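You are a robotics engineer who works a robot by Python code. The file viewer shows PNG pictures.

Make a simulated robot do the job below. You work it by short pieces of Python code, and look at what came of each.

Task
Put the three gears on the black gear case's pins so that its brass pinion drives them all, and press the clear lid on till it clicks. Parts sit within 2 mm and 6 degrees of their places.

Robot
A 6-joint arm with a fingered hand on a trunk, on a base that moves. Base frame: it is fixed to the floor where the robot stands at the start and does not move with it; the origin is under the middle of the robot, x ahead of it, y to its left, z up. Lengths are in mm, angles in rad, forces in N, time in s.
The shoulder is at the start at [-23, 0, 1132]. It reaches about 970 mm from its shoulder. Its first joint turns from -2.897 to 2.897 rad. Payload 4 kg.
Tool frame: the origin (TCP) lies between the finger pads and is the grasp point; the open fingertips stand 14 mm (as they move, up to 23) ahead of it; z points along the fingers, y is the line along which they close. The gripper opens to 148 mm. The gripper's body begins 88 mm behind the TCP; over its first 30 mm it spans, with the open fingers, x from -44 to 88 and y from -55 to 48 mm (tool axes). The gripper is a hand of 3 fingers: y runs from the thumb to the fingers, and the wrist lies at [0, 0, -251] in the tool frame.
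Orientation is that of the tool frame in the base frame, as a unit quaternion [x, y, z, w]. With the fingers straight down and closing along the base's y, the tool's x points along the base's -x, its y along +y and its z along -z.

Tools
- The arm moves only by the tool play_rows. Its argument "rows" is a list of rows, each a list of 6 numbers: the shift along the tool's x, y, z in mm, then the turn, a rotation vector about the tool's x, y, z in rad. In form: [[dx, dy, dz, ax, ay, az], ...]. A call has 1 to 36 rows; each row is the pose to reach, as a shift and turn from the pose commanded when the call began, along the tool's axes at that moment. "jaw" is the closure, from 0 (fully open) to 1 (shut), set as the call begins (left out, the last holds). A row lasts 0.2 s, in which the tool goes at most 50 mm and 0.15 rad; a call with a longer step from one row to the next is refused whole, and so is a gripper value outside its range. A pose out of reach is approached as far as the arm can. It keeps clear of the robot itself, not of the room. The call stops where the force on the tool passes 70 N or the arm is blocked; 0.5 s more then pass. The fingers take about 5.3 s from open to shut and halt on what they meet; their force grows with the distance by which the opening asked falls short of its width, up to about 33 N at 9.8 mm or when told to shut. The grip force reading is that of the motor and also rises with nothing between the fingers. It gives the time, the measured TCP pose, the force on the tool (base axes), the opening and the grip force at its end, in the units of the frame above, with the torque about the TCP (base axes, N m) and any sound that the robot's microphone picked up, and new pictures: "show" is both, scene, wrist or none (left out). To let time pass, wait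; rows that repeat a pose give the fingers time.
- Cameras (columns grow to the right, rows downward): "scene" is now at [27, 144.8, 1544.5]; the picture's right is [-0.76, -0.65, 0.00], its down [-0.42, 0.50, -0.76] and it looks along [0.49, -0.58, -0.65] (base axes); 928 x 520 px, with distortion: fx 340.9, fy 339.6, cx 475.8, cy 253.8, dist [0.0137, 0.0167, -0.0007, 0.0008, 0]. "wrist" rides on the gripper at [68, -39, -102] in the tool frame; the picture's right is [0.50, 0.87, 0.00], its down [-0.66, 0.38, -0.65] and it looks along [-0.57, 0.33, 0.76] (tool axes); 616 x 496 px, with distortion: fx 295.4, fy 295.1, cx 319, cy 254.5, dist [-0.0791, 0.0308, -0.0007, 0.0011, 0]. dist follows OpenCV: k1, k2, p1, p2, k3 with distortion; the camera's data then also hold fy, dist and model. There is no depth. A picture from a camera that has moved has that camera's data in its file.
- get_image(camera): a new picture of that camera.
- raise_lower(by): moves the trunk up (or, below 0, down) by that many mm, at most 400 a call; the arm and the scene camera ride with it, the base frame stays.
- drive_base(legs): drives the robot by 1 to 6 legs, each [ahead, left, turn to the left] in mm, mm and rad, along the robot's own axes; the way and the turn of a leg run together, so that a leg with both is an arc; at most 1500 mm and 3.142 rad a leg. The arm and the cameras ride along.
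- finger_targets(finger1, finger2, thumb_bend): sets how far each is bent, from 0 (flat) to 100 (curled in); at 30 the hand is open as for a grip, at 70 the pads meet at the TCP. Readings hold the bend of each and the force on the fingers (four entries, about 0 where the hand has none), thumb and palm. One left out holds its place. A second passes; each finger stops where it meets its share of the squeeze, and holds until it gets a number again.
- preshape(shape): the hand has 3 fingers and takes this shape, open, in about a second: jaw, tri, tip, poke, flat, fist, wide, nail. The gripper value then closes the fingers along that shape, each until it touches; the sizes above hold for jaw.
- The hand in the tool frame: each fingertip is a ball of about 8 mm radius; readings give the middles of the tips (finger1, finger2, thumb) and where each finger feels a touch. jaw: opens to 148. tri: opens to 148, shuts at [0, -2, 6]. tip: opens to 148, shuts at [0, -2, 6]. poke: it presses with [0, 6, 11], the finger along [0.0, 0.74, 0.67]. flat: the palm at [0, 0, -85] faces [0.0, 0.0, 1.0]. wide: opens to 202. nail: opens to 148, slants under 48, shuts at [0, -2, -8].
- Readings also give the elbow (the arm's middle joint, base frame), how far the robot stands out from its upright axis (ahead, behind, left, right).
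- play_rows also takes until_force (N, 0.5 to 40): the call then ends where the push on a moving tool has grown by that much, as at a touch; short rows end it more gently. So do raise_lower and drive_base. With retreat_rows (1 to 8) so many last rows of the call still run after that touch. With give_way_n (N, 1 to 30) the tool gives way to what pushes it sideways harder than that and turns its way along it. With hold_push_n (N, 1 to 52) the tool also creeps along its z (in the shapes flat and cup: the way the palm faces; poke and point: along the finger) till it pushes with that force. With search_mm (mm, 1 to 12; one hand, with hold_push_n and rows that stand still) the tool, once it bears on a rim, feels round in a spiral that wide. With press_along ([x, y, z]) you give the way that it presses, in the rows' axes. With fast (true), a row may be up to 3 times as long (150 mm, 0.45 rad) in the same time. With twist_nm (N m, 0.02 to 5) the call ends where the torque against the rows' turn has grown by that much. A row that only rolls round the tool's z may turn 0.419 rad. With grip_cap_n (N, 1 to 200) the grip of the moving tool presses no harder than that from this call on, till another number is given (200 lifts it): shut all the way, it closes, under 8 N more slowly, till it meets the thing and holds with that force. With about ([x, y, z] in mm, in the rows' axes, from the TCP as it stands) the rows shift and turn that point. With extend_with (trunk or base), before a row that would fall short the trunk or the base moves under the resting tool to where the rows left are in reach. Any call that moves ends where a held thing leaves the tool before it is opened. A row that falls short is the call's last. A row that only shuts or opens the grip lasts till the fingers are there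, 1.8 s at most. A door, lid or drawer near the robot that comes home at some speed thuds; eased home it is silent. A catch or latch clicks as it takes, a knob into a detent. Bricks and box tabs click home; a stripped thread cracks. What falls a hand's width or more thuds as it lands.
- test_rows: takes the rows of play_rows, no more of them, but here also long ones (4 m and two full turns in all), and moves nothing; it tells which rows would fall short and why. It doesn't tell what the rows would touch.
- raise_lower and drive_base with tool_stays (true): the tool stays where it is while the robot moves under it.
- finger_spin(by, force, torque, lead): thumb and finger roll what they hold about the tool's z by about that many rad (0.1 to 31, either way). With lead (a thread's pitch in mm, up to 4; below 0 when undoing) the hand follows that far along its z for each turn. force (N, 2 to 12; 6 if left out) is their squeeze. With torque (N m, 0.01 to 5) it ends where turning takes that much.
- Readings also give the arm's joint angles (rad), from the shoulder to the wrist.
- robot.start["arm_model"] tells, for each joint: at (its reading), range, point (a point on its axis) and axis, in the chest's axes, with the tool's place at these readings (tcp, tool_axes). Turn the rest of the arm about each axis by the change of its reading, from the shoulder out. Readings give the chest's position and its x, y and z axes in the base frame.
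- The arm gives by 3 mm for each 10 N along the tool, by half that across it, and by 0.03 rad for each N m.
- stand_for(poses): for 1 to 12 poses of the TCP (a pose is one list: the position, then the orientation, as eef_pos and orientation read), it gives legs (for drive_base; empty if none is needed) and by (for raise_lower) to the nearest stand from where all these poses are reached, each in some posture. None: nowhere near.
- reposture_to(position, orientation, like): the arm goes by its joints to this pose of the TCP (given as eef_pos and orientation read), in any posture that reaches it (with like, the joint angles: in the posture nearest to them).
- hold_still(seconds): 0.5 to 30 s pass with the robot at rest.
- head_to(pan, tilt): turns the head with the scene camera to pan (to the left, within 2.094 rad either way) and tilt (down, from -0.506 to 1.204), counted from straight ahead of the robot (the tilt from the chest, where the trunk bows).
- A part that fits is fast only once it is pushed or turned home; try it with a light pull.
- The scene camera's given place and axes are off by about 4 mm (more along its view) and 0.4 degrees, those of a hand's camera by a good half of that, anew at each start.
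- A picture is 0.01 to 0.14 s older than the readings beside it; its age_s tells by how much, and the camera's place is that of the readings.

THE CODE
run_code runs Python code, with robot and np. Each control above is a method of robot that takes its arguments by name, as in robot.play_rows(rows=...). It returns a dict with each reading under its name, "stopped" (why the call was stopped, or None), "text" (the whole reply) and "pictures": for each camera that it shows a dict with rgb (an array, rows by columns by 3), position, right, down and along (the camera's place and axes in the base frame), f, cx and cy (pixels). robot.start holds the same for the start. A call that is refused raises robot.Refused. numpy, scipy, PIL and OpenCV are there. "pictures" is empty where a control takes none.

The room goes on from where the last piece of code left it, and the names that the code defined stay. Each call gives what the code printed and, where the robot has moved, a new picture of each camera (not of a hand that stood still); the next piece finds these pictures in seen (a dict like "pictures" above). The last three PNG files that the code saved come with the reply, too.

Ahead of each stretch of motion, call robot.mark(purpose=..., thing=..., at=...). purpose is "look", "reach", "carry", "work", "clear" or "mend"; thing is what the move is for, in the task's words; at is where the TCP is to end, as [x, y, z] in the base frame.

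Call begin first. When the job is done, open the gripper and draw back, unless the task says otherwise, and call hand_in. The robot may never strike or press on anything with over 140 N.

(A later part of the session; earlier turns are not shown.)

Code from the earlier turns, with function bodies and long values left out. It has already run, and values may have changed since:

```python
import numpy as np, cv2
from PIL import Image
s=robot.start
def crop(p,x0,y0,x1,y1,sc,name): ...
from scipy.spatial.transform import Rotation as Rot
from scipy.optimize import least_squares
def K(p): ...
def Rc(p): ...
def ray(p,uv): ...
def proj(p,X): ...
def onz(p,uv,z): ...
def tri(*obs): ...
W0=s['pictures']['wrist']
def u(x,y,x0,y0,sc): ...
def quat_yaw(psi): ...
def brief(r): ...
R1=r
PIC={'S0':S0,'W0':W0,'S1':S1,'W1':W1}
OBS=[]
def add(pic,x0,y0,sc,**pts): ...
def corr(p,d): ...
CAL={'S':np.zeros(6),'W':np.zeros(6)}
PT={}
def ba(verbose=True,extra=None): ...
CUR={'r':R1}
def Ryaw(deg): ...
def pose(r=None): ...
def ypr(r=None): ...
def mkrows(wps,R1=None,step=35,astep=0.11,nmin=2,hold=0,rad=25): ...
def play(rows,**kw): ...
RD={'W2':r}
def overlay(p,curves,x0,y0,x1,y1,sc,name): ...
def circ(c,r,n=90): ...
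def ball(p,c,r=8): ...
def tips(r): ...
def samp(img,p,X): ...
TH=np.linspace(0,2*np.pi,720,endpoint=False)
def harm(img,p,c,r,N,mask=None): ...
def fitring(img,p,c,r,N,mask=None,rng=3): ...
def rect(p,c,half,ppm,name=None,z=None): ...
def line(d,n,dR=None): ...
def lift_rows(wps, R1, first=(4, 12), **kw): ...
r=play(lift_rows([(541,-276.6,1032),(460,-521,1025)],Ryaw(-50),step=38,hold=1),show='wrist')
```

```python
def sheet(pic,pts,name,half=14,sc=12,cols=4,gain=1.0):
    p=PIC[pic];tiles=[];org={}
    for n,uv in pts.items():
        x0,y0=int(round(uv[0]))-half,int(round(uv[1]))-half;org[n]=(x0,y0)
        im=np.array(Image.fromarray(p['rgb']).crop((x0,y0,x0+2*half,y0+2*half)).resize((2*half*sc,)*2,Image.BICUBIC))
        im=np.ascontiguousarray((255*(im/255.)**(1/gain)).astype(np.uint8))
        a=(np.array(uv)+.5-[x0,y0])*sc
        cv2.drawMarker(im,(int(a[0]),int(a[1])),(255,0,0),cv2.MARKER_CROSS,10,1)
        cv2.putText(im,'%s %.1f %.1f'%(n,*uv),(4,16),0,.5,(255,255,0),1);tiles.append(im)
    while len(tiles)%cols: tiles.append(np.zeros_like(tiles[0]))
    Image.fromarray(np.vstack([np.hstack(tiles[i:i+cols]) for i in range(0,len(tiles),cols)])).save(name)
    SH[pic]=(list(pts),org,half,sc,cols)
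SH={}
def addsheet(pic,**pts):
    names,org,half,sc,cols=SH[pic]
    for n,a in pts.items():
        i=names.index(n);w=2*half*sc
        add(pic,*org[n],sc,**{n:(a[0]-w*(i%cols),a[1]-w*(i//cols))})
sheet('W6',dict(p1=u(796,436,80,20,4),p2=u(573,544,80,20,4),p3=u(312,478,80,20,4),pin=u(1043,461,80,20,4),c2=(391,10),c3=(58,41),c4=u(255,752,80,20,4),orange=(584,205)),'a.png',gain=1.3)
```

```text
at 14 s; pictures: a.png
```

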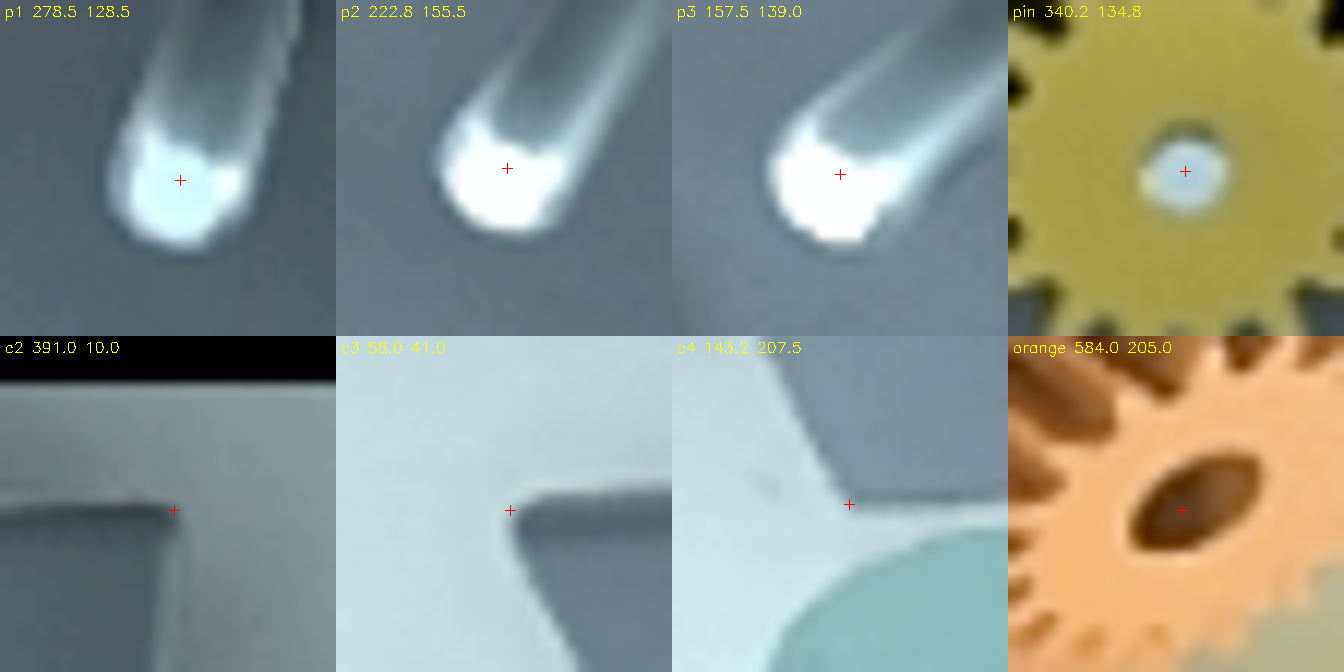

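```python
addsheet('W6',p1=(179,178),p2=(506,168),p3=(841,171),pin=(1186,176),c2=(180,524),c3=(514,540),c4=(849,514),orange=(1197,502))
import inspect
PC={}
def ba(verbose=True,extra=None):
    names=sorted({o[1] for o in OBS if sum(1 for k in OBS if k[1]==o[1])>1})
    obs=[o for o in OBS if o[1] in names]
    pics=sorted({o[0] for o in obs})
    X0=[tri(*[(PIC[o[0]],o[2]) for o in obs if o[1]==n])[0] for n in names]
    x0=np.concatenate([np.zeros(12+6*len(pics)),np.ravel(X0)])
    sg=np.array([4,4,6,.007,.007,.007,2.2,2.2,3.5,.004,.004,.004]+[.5,.5,.5,.001,.001,.001]*len(pics))
    no=len(sg)
    def f(x):
        res=[x[:no]]; y=x[:no]*sg; X=x[no:].reshape(-1,3)
        for i,pn in enumerate(pics):
            q=corr(PIC[pn],(y[:6] if pn[0]=='S' else y[6:12])+y[12+6*i:18+6*i]);PC[pn]=q
            oo=[o for o in obs if o[0]==pn]
            res.append(((proj(q,[X[names.index(o[1])] for o in oo])-np.array([o[2] for o in oo]))/0.3).ravel())
        if extra: res.append(np.array(extra(dict(zip(names,X)),y[:6],y[6:12])))
        return np.concatenate(res)
    sol=least_squares(f,x0,loss='soft_l1',f_scale=2);f(sol.x)
    cov=np.linalg.inv(sol.jac.T@sol.jac);sd=np.sqrt(np.diag(cov))
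    y=sol.x[:no]*sg;CAL['S']=y[:6];CAL['W']=y[6:12]
    for i,n in enumerate(names):
        PT[n]=sol.x[no+3*i:no+3+3*i]
        if verbose: print(n,PT[n],sd[no+3*i:no+3+3*i])
    if verbose:
        for pn in pics: print(pn,'pose noise',PC[pn]['position']-corr(PIC[pn],CAL[pn[0]])['position'],end=';')
    print('\ncalS',y[:3],np.degrees(y[3:6]),'calW',y[6:9],np.degrees(y[9:12]),'sdW',sd[6:9]*sg[6:9],np.degrees(sd[9:12]*sg[9:12]),'rms px',0.3*np.sqrt(np.mean(sol.fun[no:]**2)))
    return sol
def ex(P,cs,cw):
    return [(P['white'][2]-954)/0.8,(P['p1'][2]-P['p2'][2])/.2,(P['p3'][2]-P['p2'][2])/.2]+[(P[a][2]-P['c1'][2])/.3 for a in('c2','c3','c4')]+[(P[a][2]-P['b1'][2])/.5 for a in('b2','b3')]
sol=ba(extra=ex)
for a,b in [('pin','p1'),('p1','p2'),('p2','p3'),('c1','c2'),('c2','c3'),('c3','c4'),('c4','c1')]:
    d=PT[b]-PT[a];print(a,b,round(np.hypot(*d[:2]),2),round(np.degrees(np.arctan2(d[1],d[0])),2))
# camera in tool frame
for n in RD:
    p,R=pose(RD[n]);print(n,R.inv().apply(PIC[n]['position']-p),R.inv().apply(PIC[n]['along'])*100)
q=PC['W6'];Rr=q['rgb'][...,0].astype(float)
for dz in (1,2,3): print(fitring(Rr,q,PT['pin']-[0,0,dz],10,16,rng=1))
```

```text
b1 [ 493.68 -407.09  935.8 ] [0.91 0.98 1.03]
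b2 [ 489.21 -149.31  935.56] [1.28 1.25 1.1 ]
b3 [ 737.6  -146.2   935.91] [1.81 1.4  1.11]
blue [ 539.71 -197.54  972.06] [1.18 1.11 1.03]
c1 [ 496.14 -488.48  943.78] [1.01 0.9  1.15]
c2 [ 398.47 -459.8   943.61] [0.94 0.87 1.16]
c3 [ 350.4  -627.82  943.78] [0.89 0.83 1.17]
c4 [ 448.38 -655.9   943.88] [0.93 0.83 1.18]
orange [ 541.38 -357.78  963.64] [1.11 0.98 1.04]
p1 [ 424.61 -530.16  974.08] [0.9  0.79 1.14]
p2 [ 427.04 -564.9   974.07] [0.9  0.78 1.14]
p3 [ 406.34 -592.82  974.06] [0.9  0.8  1.15]
pin [ 445.93 -502.06  953.39] [1.   0.83 1.62]
white [ 540.4 -276.8  953.8] [1.06 1.02 0.78]
S0 pose noise [-0.01 -0.09 -0.08];S1 pose noise [-0.02  0.08  0.1 ];W0 pose noise [ 0.42 -0.22  0.71];W1 pose noise [-0.35  0.25  0.08];W2 pose noise [ 0.08  0.09 -0.31];W3 pose noise [ 0.12 -0.37  0.04];W4 pose noise [-0.34  0.09 -0.25];W6 pose noise [ 0.15  0.19 -0.14];
calS [ 2.45 -0.46 -3.36] [ 0.21 -0.03  0.08] calW [ 0.35  1.25 -1.45] [0.2  0.25 0.17] sdW [1.   1.04 1.06] [0.1  0.11 0.11] rms px 0.1883013224144251
pin p1 35.27 -127.18
p1 p2 34.83 -86.01
p2 p3 34.76 -126.54
c1 c2 101.79 163.64
c2 c3 174.76 -105.97
c3 c4 101.93 -15.99
c4 c1 174.1 74.08
W2 [  66.93  -39.68 -102.36] [-56.7   32.9   75.52]
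W3 [  67.92  -38.03 -102.2 ] [-56.63  32.58  75.71]
W4 [  65.95  -38.01 -102.89] [-56.54  32.7   75.72]
W5 [  67.71  -38.23 -101.79] [-56.58  32.48  75.79]
W6 [  66.76  -37.39 -103.12] [-56.59  32.55  75.75]
(array([ 445.65, -502.04,  952.39]), np.float64(32.0), np.float64(-9.04))
(array([ 445.99, -502.07,  951.39]), np.float64(32.1), np.float64(-9.05))
(array([ 446.33, -502.12,  950.39]), np.float64(32.1), np.float64(-9.06))
at 14 s; pictures: none, as the robot has not moved
```

```python
R0t=Rot.from_quat([0,1,0,0])
def orth(R): U,_,Vt=np.linalg.svd(R);return U@Vt
RCT=orth(np.mean([pose(RD[n])[1].inv().as_matrix()@Rc(PIC[n]) for n in RD]+[R0t.inv().as_matrix()@Rc(W0)],axis=0))
PCT=np.array([67.6,-39.0,-102.0])
print(RCT)
def campose(p):
    R=Rot.from_matrix(orth(Rc(p))@RCT.T);return np.array(p['position'])-R.apply(PCT),R
for n in RD:
    p,R=campose(PIC[n]);print(n,p,(R*R0t.inv()).as_euler('zxy',degrees=True),RD[n]['eef_pos'],ypr(RD[n]))
p,R=campose(seen['wrist']);print(p,(R*R0t.inv()).as_euler('zxy',degrees=True))
g=robot.get_image(camera='wrist');print(g['text'][:200]);p,R=campose(g['pictures']['wrist']);print(p,(R*R0t.inv()).as_euler('zxy',degrees=True))
```

```text
[[ 0.5  -0.66 -0.57]
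 [ 0.87  0.38  0.33]
 [ 0.   -0.65  0.76]]
W2 [ 546.55 -276.21 1019.37] [-49.97  -0.01   0.1 ] [546.3, -275.4, 1018.8] [-49.95  -0.11   0.3 ]
W3 [ 541.37 -276.71  965.39] [-50.01   0.29  -0.25] [540.9, -277.5, 965.2] [-50.06   0.37  -0.3 ]
W4 [ 541.52 -276.99  959.46] [-49.9    0.33  -0.25] [539.7, -276.5, 958.6] [-49.9    0.26  -0.25]
W5 [ 541.31 -276.11  957.98] [-49.94   0.24  -0.14] [541.0, -276.6, 958.3] [-49.9    0.26  -0.25]
W6 [ 459.25 -522.18 1026.46] [-49.96   0.11  -0.  ] [457.6, -522.5, 1025.4] [-50.05   0.21  -0.1 ]
[ 459.25 -522.18 1026.46] [-49.96   0.11  -0.  ]
taken
[ 459.25 -522.18 1026.46] [-49.96   0.11  -0.  ]
at 14 s; pictures: none, as the robot has not moved
```

```python
RAW={}
def fuse(n,pic=None,r=None):
    if pic is not None: RAW[n]=pic;RD[n]=r
    RAW.setdefault(n,PIC.get(n))
    p1,R1=campose(RAW[n]);p2,R2=pose(RD[n])
    R=Rot.concatenate([R1,R2]).mean();p=(p1+p2)/2
    q=dict(RAW[n]);q['position']=p+R.apply(PCT);q['right'],q['down'],q['along']=(R.as_matrix()@RCT).T
    PIC[n]=q;return corr(q,CAL['W'])
RD['W0']=s;RD['W1']=R1
for n in list(RD): fuse(n)
def darkcen(p,uv,rad,ch=None):
    im=p['rgb'].astype(float);g=im.mean(2) if ch is None else im[...,ch]
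    x0,y0=int(uv[0])-rad,int(uv[1])-rad;t=cv2.resize(g[y0:y0+2*rad+1,x0:x0+2*rad+1],None,fx=8,fy=8,interpolation=cv2.INTER_CUBIC)
    c=t[8*rad-12:8*rad+20,8*rad-12:8*rad+20].mean();th=(c+np.percentile(t,70))/2
    nl,lab,st,cen=cv2.connectedComponentsWithStats((t<th).astype(np.uint8));k=lab[8*rad+4,8*rad+4]
    cn,_=cv2.findContours((lab==k).astype(np.uint8),cv2.RETR_EXTERNAL,cv2.CHAIN_APPROX_NONE);e=cv2.fitEllipse(cn[0])
    return np.array([x0,y0])+(np.array(e[0])+.5)/8-.5,np.array(e[1])/8
def addpx(pic,n,uv): add(pic,0,0,1,**{n:tuple(np.array(uv)+.5)})
for n,uv in(('W4',(525,192)),('W5',(525,191))):
    c,sz=darkcen(PIC[n],uv,13,2);print(n,c,sz);addpx(n,'blue',c)
addpx('W4','b1',(50.7,210.3));addpx('W5','b1',(48.7,211.2))
sheet('W4',dict(b1=(50.7,210.3)),'a.png',cols=1);sheet('W5',dict(b1=(48.7,211.2)),'b.png',cols=1)
sol=ba(extra=ex)
for n in('W5','W6'):print(n,darkcen(PIC[n],(313,228),11))
print('W4',darkcen(PIC['W4'],(316,227),11))
```

```text
W4 [524.96 192.75] [13.88 22.3 ]
W5 [525.28 192.47] [13.97 22.57]
b1 [ 493.04 -407.08  935.67] [0.87 0.96 1.  ]
b2 [ 488.63 -149.23  935.43] [1.24 1.23 1.08]
b3 [ 736.96 -146.17  935.78] [1.75 1.38 1.09]
blue [ 539.03 -197.39  972.02] [1.14 1.09 0.99]
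c1 [ 495.18 -488.24  943.75] [0.99 0.89 1.14]
c2 [ 397.57 -459.56  943.59] [0.92 0.85 1.15]
c3 [ 349.36 -627.35  943.73] [0.88 0.81 1.16]
c4 [ 447.21 -655.52  943.85] [0.91 0.81 1.17]
orange [ 540.59 -357.68  963.69] [1.09 0.96 1.03]
p1 [ 423.52 -529.86  974.39] [0.88 0.78 1.13]
p2 [ 425.9  -564.51  974.37] [0.88 0.76 1.12]
p3 [ 405.21 -592.32  974.34] [0.88 0.78 1.13]
pin [ 444.87 -501.85  953.6 ] [0.99 0.81 1.62]
white [ 539.7  -276.71  953.77] [1.03 1.   0.78]
S0 pose noise [ 0.   -0.08 -0.07];S1 pose noise [-0.04  0.06  0.09];W0 pose noise [ 0.18 -0.04  0.54];W1 pose noise [-0.14  0.04  0.07];W2 pose noise [-0.1  -0.12 -0.38];W3 pose noise [-0.15  0.05 -0.08];W4 pose noise [ 0.07 -0.1  -0.12];W5 pose noise [ 0.03 -0.18  0.02];W6 pose noise [0.18 0.41 0.05];
calS [ 2.78 -0.38 -3.91] [ 0.19 -0.01  0.11] calW [ 0.3   1.26 -1.75] [0.21 0.24 0.2 ] sdW [0.99 1.01 1.05] [0.09 0.1  0.11] rms px 0.1811173941163162
W5 (array([312.64, 228.28]), array([12.21, 15.18]))
W6 (array([312.45, 228.24]), array([12.12, 15.13]))
W4 (array([316.52, 227.2 ]), array([12.25, 14.96]))
at 14 s; pictures: a.png, b.png
```

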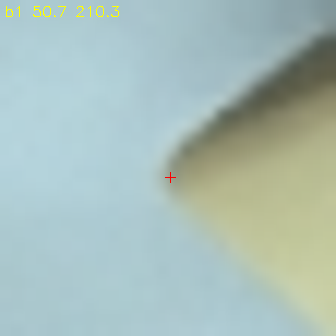

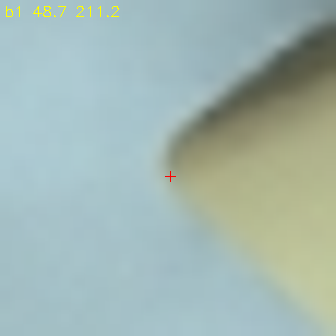

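```python
addpx('W4','b1',(50.5,211.0));addpx('W5','b1',(48.5,211.0))
sol=ba(False,extra=ex)
def truepose(q):
    # TCP pose that belongs to a corrected camera
    Rn=Rc(q)@Rot.from_rotvec(CAL['W'][3:]).as_matrix().T
    pn=q['position']-Rn@CAL['W'][:3];R=Rot.from_matrix(Rn@RCT.T);return pn-R.apply(PCT),R
def arc(c,w): return np.abs((np.degrees(TH)-c+180)%360-180)<w
for n,uv in (('W4',(316.52,227.2)),('W5',(312.64,228.28))):
    q=PC[n];g=onz(q,uv,PT['white'][2]);p,R=truepose(q);print(n,g,p,R.inv().apply(g-p))
    G=q['rgb'][...,2].astype(float)
    print(fitring(G,q,g-[0,0,10],24.6,40,arc(160,45)|arc(25,15)|arc(-65,15),rng=1))
gt=R.inv().apply(g-p)
q=PC['W6'];p,R=truepose(q);g=onz(q,(312.45,228.24),(p+R.apply(gt))[2]);GT=R.inv().apply(g-p);print('W6',g,p,GT,(R*R0t.inv()).as_euler('zxy',degrees=True))
G=q['rgb'][...,2].astype(float)
print('phase',np.degrees(np.angle(harm(G,q,g-[0,0,10],24.2,40,arc(160,40))))/40)
print(fitring(q['rgb'][...,0].astype(float),q,PT['pin']-[0,0,2],10,16,rng=1))
def gearline(c,N,ph,m=1.25):
    r=N*m/2;pts=[]
    for k in range(N):
        a=np.radians(ph)+2*np.pi*k/N
        prof=[(r-1.25*m,-1.0*m),(r,-.72*m),(r+m,-.3*m),(r+m,.3*m),(r,.72*m),(r-1.25*m,1.0*m)]
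        for (r0,t0),(r1,t1) in zip(prof,prof[1:]):
            for f in(0,.33,.66):
                rr,t=r0+f*(r1-r0),t0+f*(t1-t0);pts.append([rr*np.cos(a)-t*np.sin(a),rr*np.sin(a)+t*np.cos(a),0])
    return np.array(c)+np.array(pts)
ph=np.degrees(np.angle(harm(G,q,g-[0,0,10],24.2,40,arc(160,40))))/40
cv=[(gearline(g-[0,0,10],40,ph),(255,0,0)),(gearline(PT['pin']-[0,0,2],16,-9.05),(255,0,0)),(circ(g,3.4,30),(0,255,0))]
for n in('p1','p2'): cv+=[(circ(PT[n],3,30),(255,0,0)),(circ([*PT[n][:2],943.7],3,30),(0,255,0))]
overlay(q,cv,210,95,380,265,6,'a.png')
print(PT['p1']-g)
```

```text
calS [ 2.78 -0.42 -3.9 ] [ 0.19 -0.01  0.11] calW [ 0.26  1.31 -1.8 ] [0.22 0.24 0.2 ] sdW [0.99 1.02 1.05] [0.09 0.1  0.11] rms px 0.1810190681128328
W4 [ 539.77 -276.81  953.76] [ 540.63 -276.86  958.84] [ 0.58 -0.66  5.07]
(array([ 539.64, -276.6 ,  943.76]), np.float64(24.8), np.float64(3.76))
W5 [ 539.85 -278.19  953.76] [ 541.22 -276.56  958.16] [-0.38 -2.12  4.38]
(array([ 539.49, -277.73,  943.76]), np.float64(19.8), np.float64(-0.54))
W6 [ 457.18 -523.56 1021.56] [ 458.61 -521.84 1025.95] [-0.4  -2.21  4.38] [-49.99   0.19  -0.05]
phase -1.6846936202891538
(array([ 444.91, -501.91,  951.67]), np.float64(32.1), np.float64(-9.12))
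[-33.67  -6.33 -47.1 ]
at 14 s; pictures: a.png
```

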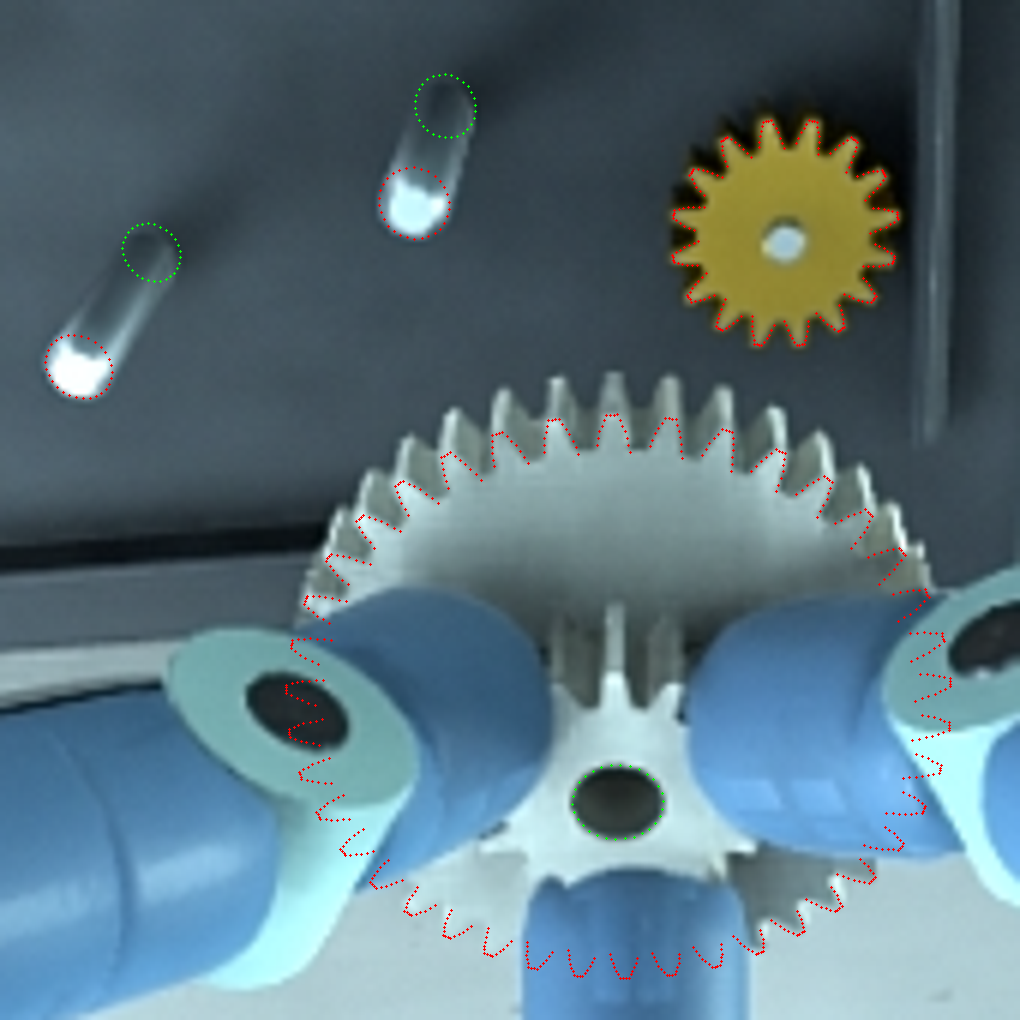

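```python
def need_phase(cp,php,cw):
    d=np.degrees(np.arctan2(cw[1]-cp[1],cw[0]-cp[0]));a=(php-d+11.25)%22.5-11.25
    return (d+180-0.4*a+4.5+4.5)%9-4.5
def setpose(p,R): CUR['r']=dict(CUR['r'],eef_pos=list(p),orientation=list(R.as_quat()))
nph=need_phase(PT['pin'],-9.12,PT['p1']);print(nph)
setpose(*truepose(PC['W6']))
Rt=Ryaw(-49.99+nph-ph);tgt=PT['p1']-Rt.apply(GT);tgt[2]=1004;print(tgt)
robot.mark(purpose='carry',thing='white gear',at=[float(tgt[0]),float(tgt[1]),966])
r=play(mkrows([tgt+[4,1,8],tgt],Rt,step=16,hold=1),show='wrist')
q=fuse('W7',r['pictures']['wrist'],r)
def pred(q,names):
    o={n:proj(q,PT[n])[0] for n in names};return {n:v for n,v in o.items() if -5<v[0]<620 and -5<v[1]<500}
sheet('W7',pred(q,['p1','p2','p3','pin','c1','c2','c3','c4']),'a.png',gain=1.3)
p,R=truepose(q);print(p+R.apply(GT)-PT['p1'])
```

```text
0.9000093918995162
[ 424.86 -528.1  1004.  ]
time: 15.5
eef_pos: [425.8, -526.3, 1004.4]
ft_force: [-1.1, -1.3, 0.0]
moment: [0.03, -0.01, 0.03]
finger_gap: 19.1
grasp_force: 18.0
bend: [68.0, 68.0, 64.0]
finger forces: [15.9, 15.4, 0.0, 0.0, 12.5, 0.0]
fingertips: [[11.3, 6.2, 5.2], [-11.7, 6.5, 5.7], [-0.5, -16.6, 3.6]]
touch: [[6.6, 3.4, 4.5], [-7.0, 3.8, 5.0], [0.4, -11.4, 4.6]]
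joint angles: [0.756, 0.239, 0.0, 2.026, 0.112, 0.78, -1.573]
joints allow a turn about the tool's z of: [4.538, -1.396]
robot x, y, heading: [129.1, -238.1, 0.001]
chest position: [75.6, -240.0, 1135.7]
yaw,tilt [-47.65  -0.51  -0.02]
[ 0.71  1.8  25.25]
at 16 s; pictures: scene, wrist, a.png
```

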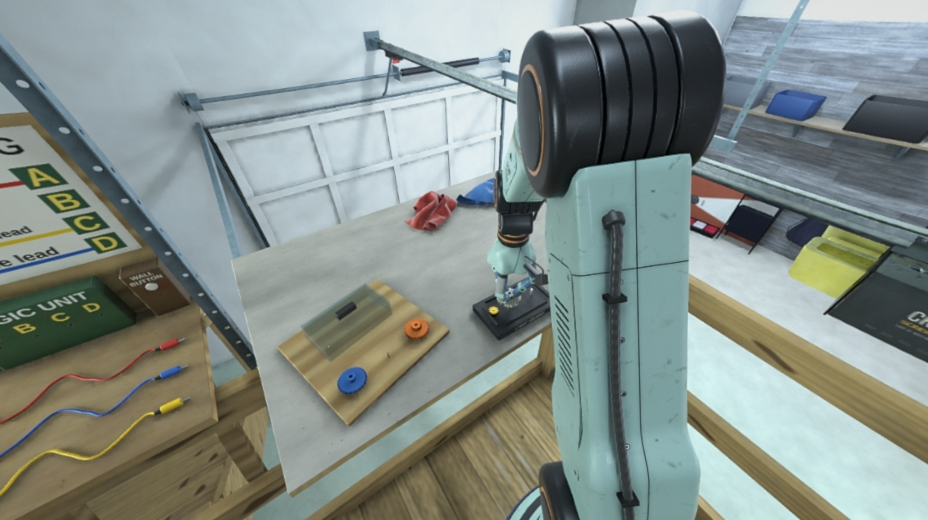

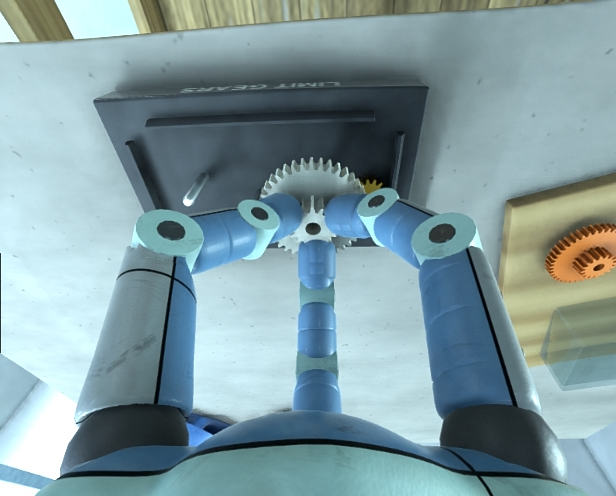

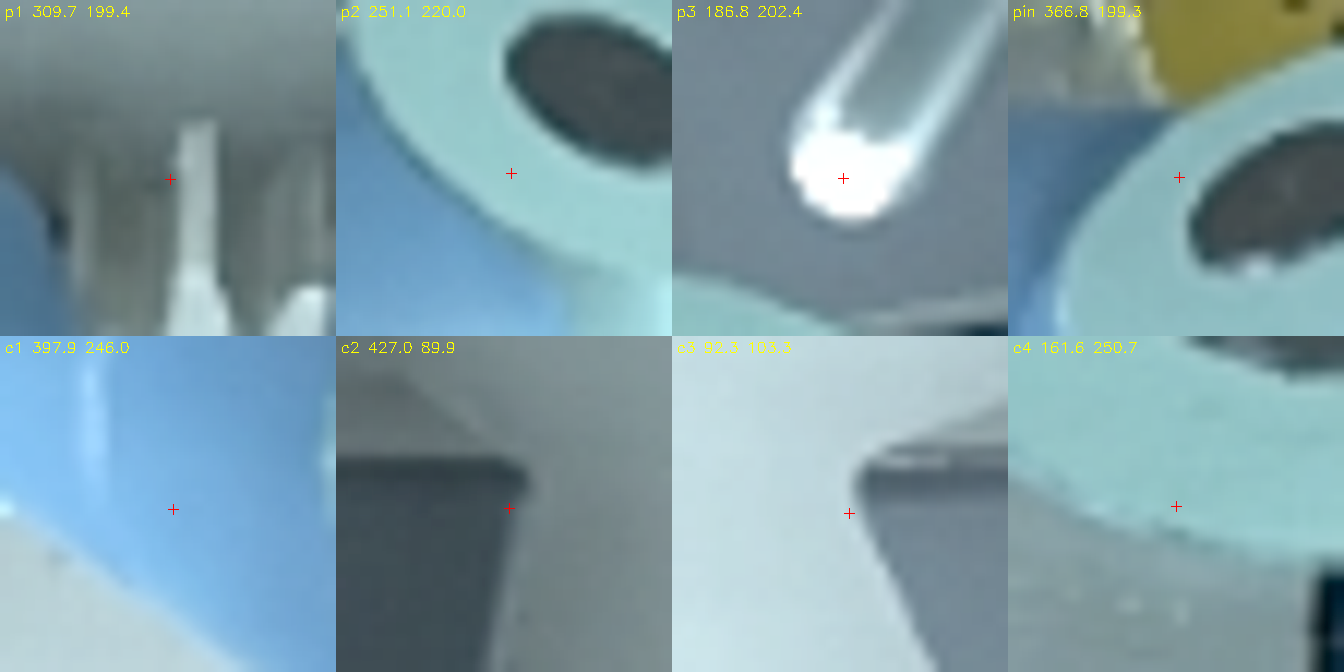

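```python
addsheet('W7',p3=(856,156),c2=(531,474),c3=(855,492))
c,sz=darkcen(PIC['W7'],(598,268),8);print(c,sz);addpx('W7','orange',c)
sol=ba(extra=ex)
def gear_now(n,uv):
    q=PC[n];p,R=truepose(q);c,sz=darkcen(q,uv,11);g=onz(q,c,(p+R.apply(GT))[2]);print(n,'hole',c,sz,'gear',g,'tcp',p,(R*R0t.inv()).as_euler('zxy',degrees=True));return g
q=PC['W5'];g=onz(q,(312.64,228.28),PT['white'][2]);p,R=truepose(q);GT=R.inv().apply(g-p);print(GT)
g=gear_now('W7',(312,228));print(PT['p1']-g)
```

```text
[598.25 267.06] [ 5.34 11.76]
b1 [ 493.26 -407.19  935.73] [0.84 0.94 1.01]
b2 [ 489.17 -149.52  935.51] [1.21 1.18 1.08]
b3 [ 737.41 -146.77  935.82] [1.71 1.33 1.09]
blue [ 539.54 -197.78  972.03] [1.1  1.03 0.99]
c1 [ 495.29 -488.3   943.7 ] [0.97 0.87 1.11]
c2 [ 397.7  -459.46  943.51] [0.89 0.82 1.11]
c3 [ 349.44 -627.15  943.71] [0.84 0.79 1.13]
c4 [ 447.12 -655.34  943.78] [0.88 0.79 1.14]
orange [ 540.78 -357.9   963.74] [1.07 0.93 1.02]
p1 [ 423.62 -529.82  974.35] [0.86 0.76 1.11]
p2 [ 425.95 -564.44  974.33] [0.86 0.75 1.1 ]
p3 [ 405.25 -592.14  974.3 ] [0.85 0.77 1.11]
pin [ 444.97 -501.83  953.61] [0.97 0.79 1.62]
white [ 540.05 -277.05  953.74] [1.   0.96 0.78]
S0 pose noise [ 0.04 -0.07 -0.05];S1 pose noise [-0.07  0.06  0.07];W0 pose noise [ 0.28 -0.02  0.57];W1 pose noise [-0.25  0.08 -0.02];W2 pose noise [-0.12 -0.12 -0.37];W3 pose noise [-0.19  0.11 -0.04];W4 pose noise [ 0.02 -0.03 -0.17];W5 pose noise [ 0.05 -0.12  0.04];W6 pose noise [-0.09  0.74 -0.  ];W7 pose noise [ 0.43 -0.53  0.15];
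calS [ 2.52 -0.52 -3.21] [0.18 0.01 0.17] calW [ 0.08  1.68 -1.31] [0.23 0.22 0.29] sdW [0.93 1.   0.98] [0.09 0.1  0.1 ] rms px 0.1753090139940253
[-0.89 -2.07  4.42]
W7 hole [312.65 228.3 ] [12.14 15.1 ] gear [ 425.12 -528.95  999.86] tcp [ 426.04 -526.85 1004.26] [-47.67  -0.57  -0.03]
[ -1.5   -0.87 -25.51]
at 16 s; pictures: none, as the robot has not moved
```

```python
def down_rows(lat,dz,dR=(0,0,0),first=2.5,step=3.0):
    p,R=pose();w=R.inv().apply(np.radians(dR));rows=[]
    zs=[first/2,first]+list(np.linspace(first,dz,int(np.ceil((dz-first)/step))+1)[1:])
    for z in zs: rows.append([float(a) for a in np.r_[R.inv().apply([lat[0],lat[1],-z]),w]])
    return rows
r=play(down_rows((-1.4,-0.9),41,dR=(0.3,0,0.2)),until_force=4,show='wrist')
q=fuse('W8',r['pictures']['wrist'],r)
crop(q,220,130,440,290,5,'a.png')
```

```text
time: 17.3
eef_pos: [422.6, -528.1, 995.2]
ft_force: [-0.6, -0.2, 0.2]
moment: [-0.02, 0.02, 0.0]
finger_gap: 18.8
grasp_force: 17.8
bend: [68.0, 68.0, 64.0]
finger forces: [16.6, 16.5, 0.0, 0.0, 13.0, 0.0]
fingertips: [[11.3, 6.2, 5.2], [-11.7, 6.5, 5.7], [-0.5, -16.6, 3.6]]
touch: [[7.2, 4.3, 4.8], [-7.2, 3.6, 5.7], [-0.3, -10.4, 3.2]]
joint angles: [0.759, 0.255, 0.0, 2.032, 0.115, 0.768, -1.588]
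joints allow a turn about the tool's z of: [4.538, -1.396]
robot x, y, heading: [129.1, -238.1, 0.001]
chest position: [75.5, -240.0, 1135.7]
stopped in row 6: the force on the tool changed by as much as was asked; the commanded pose now lies on the row's line, as far along as the tool got
yaw,tilt [-47.13  -0.22   0.35]
at 17 s; pictures: scene, wrist, a.png
```

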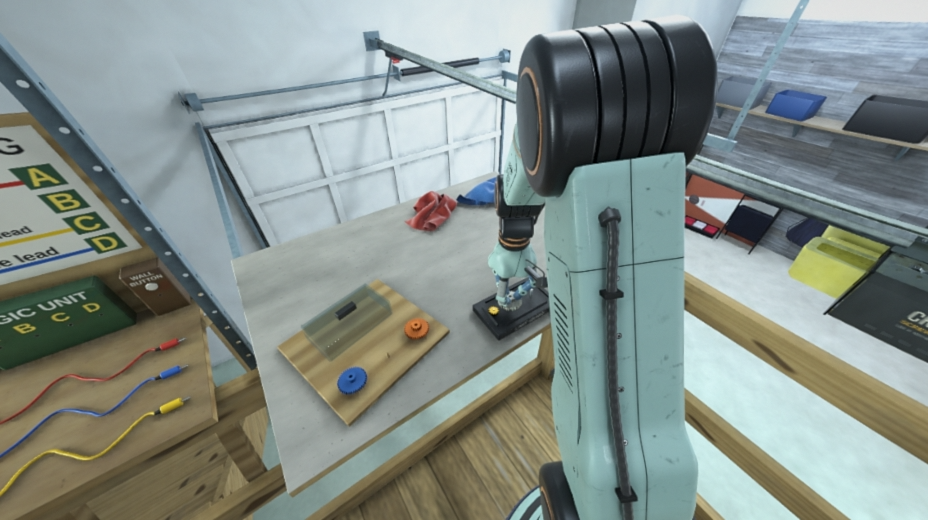

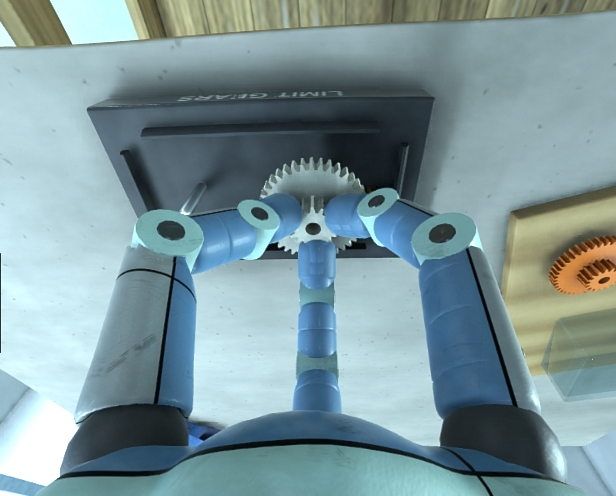

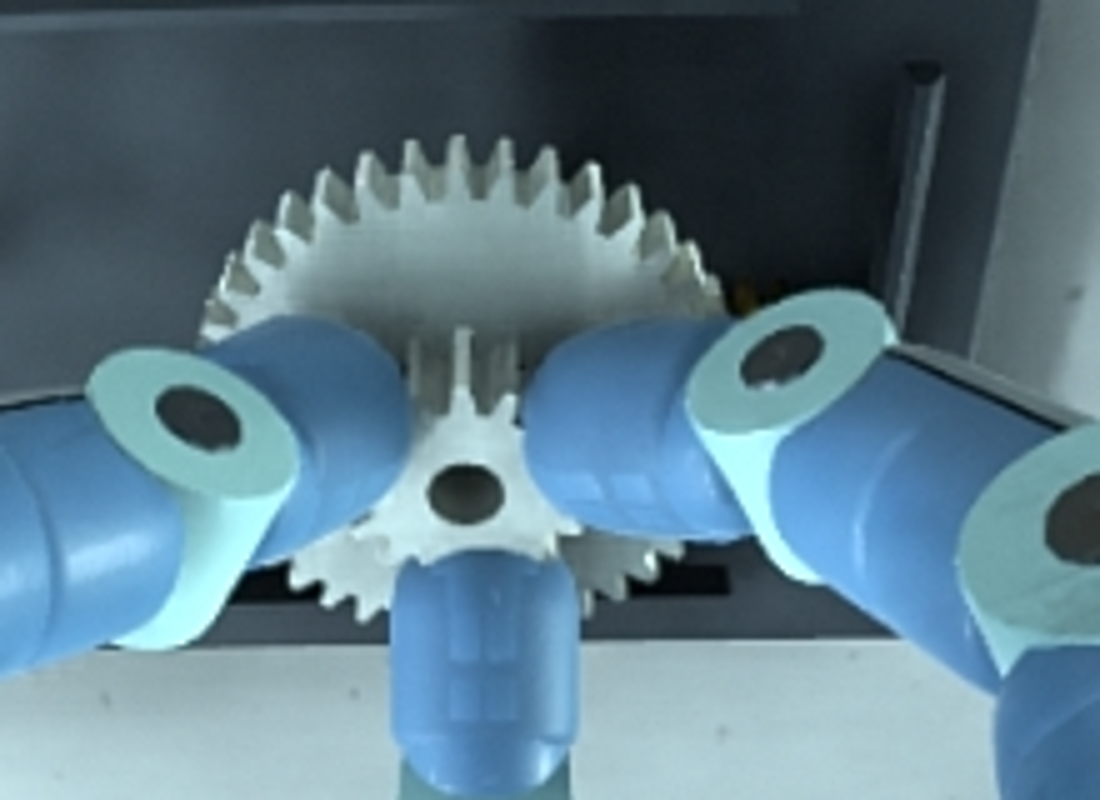

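```python
sheet('W8',pred(q,['p3','c2','c3','orange']),'a.png',gain=1.3)
p,R=truepose(q);print(p,p+R.apply(GT)-PT['p1'])
```

```text
[ 423.46 -527.24  995.46] [-1.1   0.5  16.71]
at 17 s; pictures: a.png
```

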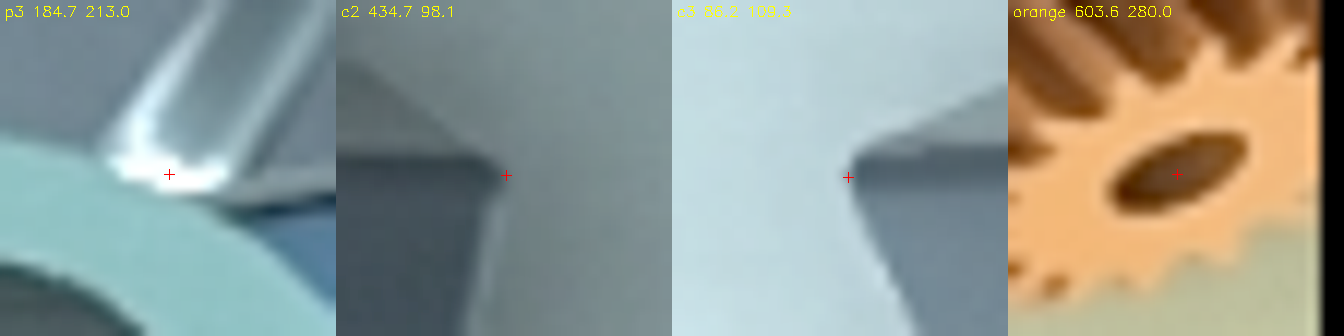

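```python
addsheet('W8',c2=(507,176),c3=(848,181),orange=(1178,172))
r=play(down_rows((0.5,-0.25),32,first=1.5),until_force=6,show='wrist')
q=fuse('W9',r['pictures']['wrist'],r)
crop(q,220,130,440,290,5,'a.png')
p,R=truepose(q);print(p,p+R.apply(GT)-PT['p1'])
```

```text
time: 20.7
eef_pos: [424.0, -528.4, 966.2]
ft_force: [0.0, -1.3, 1.8]
moment: [-0.02, 0.02, 0.01]
finger_gap: 19.3
grasp_force: 17.3
bend: [68.0, 68.0, 64.0]
finger forces: [16.7, 17.7, 0.1, 0.0, 12.5, 0.0]
fingertips: [[11.9, 6.5, 4.3], [-11.2, 6.7, 4.9], [-0.5, -16.6, 3.6]]
touch: [[7.2, 5.2, 5.0], [-7.5, 4.3, 4.6], [-0.1, -10.4, 4.0]]
joint angles: [0.752, 0.314, 0.0, 2.051, 0.126, 0.689, -1.595]
joints allow a turn about the tool's z of: [4.538, -1.396]
robot x, y, heading: [129.1, -238.1, 0.001]
chest position: [75.5, -240.0, 1135.7]
stopped in row 13: the force on the tool changed by as much as was asked; the commanded pose now lies on the row's line, as far along as the tool got
yaw,tilt [-47.13  -0.22   0.35]
[ 424.1  -528.32  966.21] [ -0.46  -0.59 -12.54]
at 21 s; pictures: scene, wrist, a.png
```

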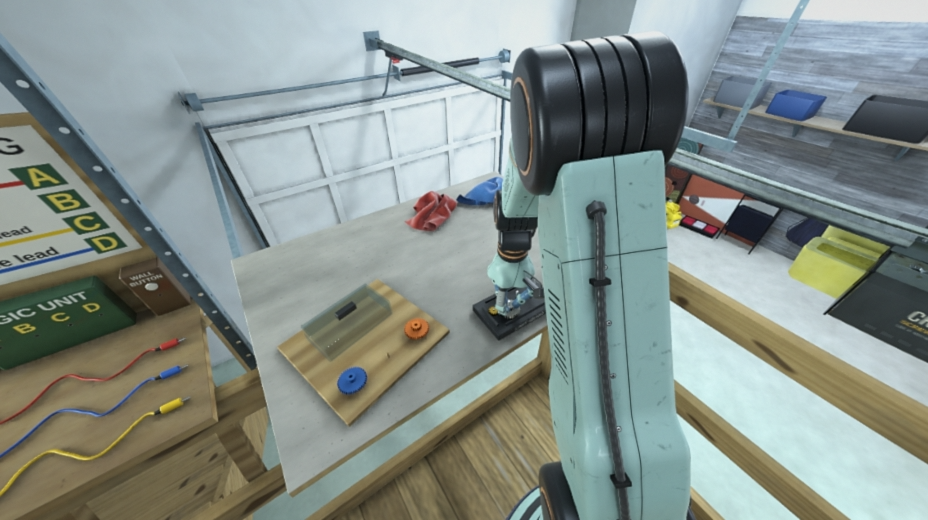

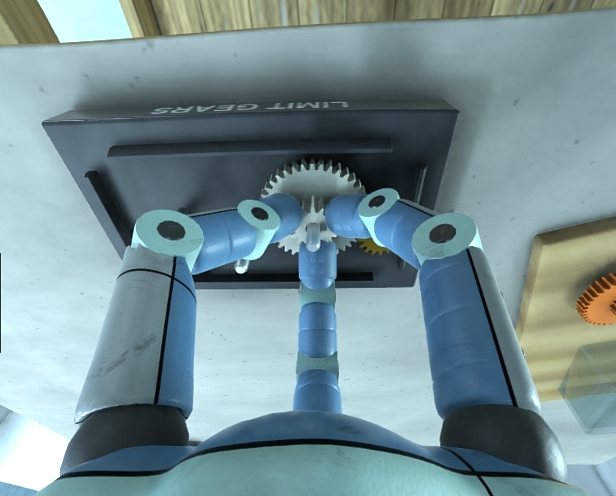

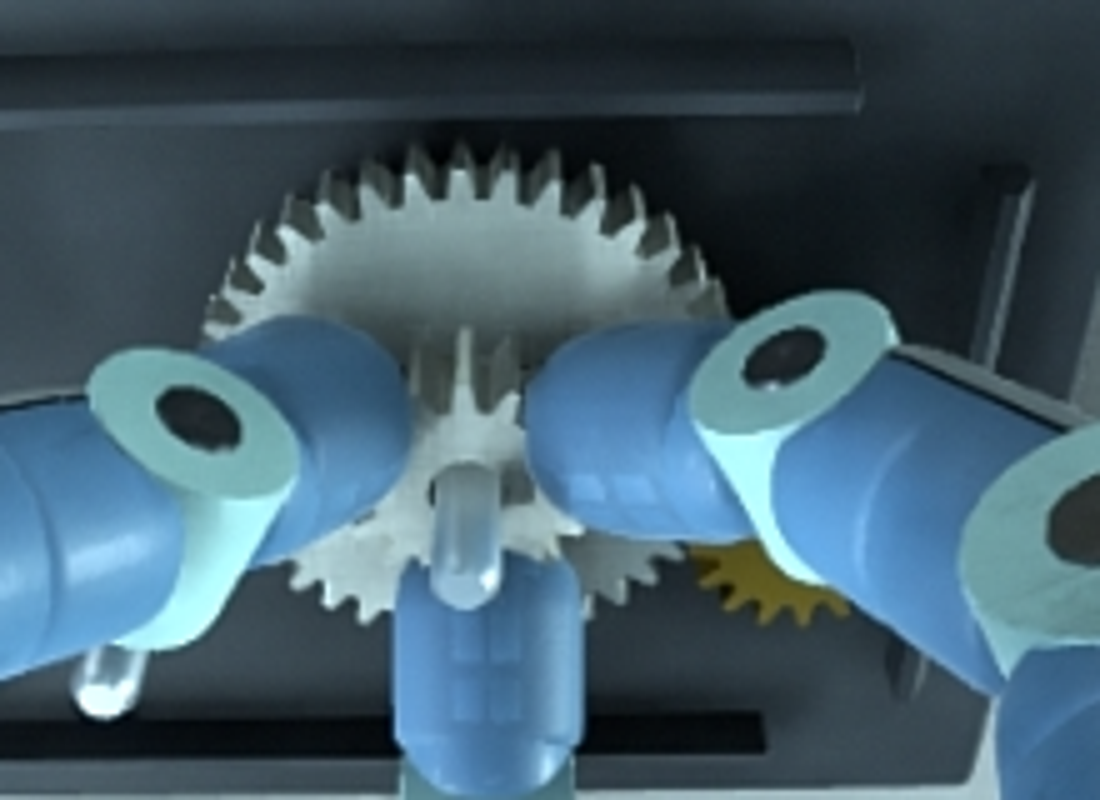

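```python
add('W9',220,130,5,p1=(467,575),p2=(104,690))
robot.mark(purpose='clear',thing='white gear',at=[424,-528,1000])
r=play([[0]*6],jaw=0.8)
Rt=Ryaw(10);tgt=PT['orange']-Rt.apply([-0.4,-1.8,0]);tgt[2]=995
robot.mark(purpose='reach',thing='orange gear',at=[float(tgt[0]),float(tgt[1]),968])
r=play(lift_rows([(424,-528,1030),(tgt[0],tgt[1],1030),tgt],Rt,first=(6,18,32),step=38,hold=1),show='wrist')
q=fuse('W10',r['pictures']['wrist'],r)
sheet('W10',pred(q,['orange','blue','b1','b2','b3']),'a.png',gain=1.3)
crop(q,240,110,400,270,6,'b.png')
```

```text
time: 22.0
eef_pos: [423.9, -528.2, 966.3]
ft_force: [-0.4, -0.3, 0.1]
mean force: [0.07, 0.0, 1.25]
moment: [-0.01, 0.03, 0.02]
finger_gap: 27.1
grasp_force: 0.0
bend: [65.0, 65.0, 63.0]
finger forces: [0.4, 0.3, 0.0, 0.0, 0.0, 0.0]
fingertips: [[16.3, 9.2, 5.9], [-15.1, 9.1, 4.2], [-0.5, -19.1, 4.1]]
touch: [[12.5, 12.7, 14.5], [-12.2, 10.6, 13.8], -]
joint angles: [0.752, 0.314, 0.0, 2.051, 0.126, 0.691, -1.595]
joints allow a turn about the tool's z of: [4.538, -1.396]
robot x, y, heading: [129.1, -238.1, 0.001]
chest position: [75.5, -240.0, 1135.7]
yaw,tilt [-47.13  -0.22   0.35]
time: 25.5
eef_pos: [541.1, -355.3, 994.3]
ft_force: [-0.4, 0.8, 0.8]
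moment: [0.01, -0.01, 0.03]
finger_gap: 29.7
grasp_force: 0.0
bend: [62.0, 62.0, 62.0]
finger forces: [0.0, 0.0, 0.1, 0.1, 0.1, 0.0]
fingertips: [[18.9, 11.2, 5.9], [-19.5, 11.2, 6.2], [-0.2, -21.6, 5.4]]
joint angles: [0.271, 0.271, 0.0, 1.963, 0.049, 0.78, -2.047]
joints allow a turn about the tool's z of: [5.061, -0.873]
robot x, y, heading: [129.1, -238.1, 0.001]
chest position: [75.5, -239.9, 1135.7]
yaw,tilt [ 9.87 -0.09 -0.24]
at 26 s; pictures: scene, wrist, a.png, b.png
```

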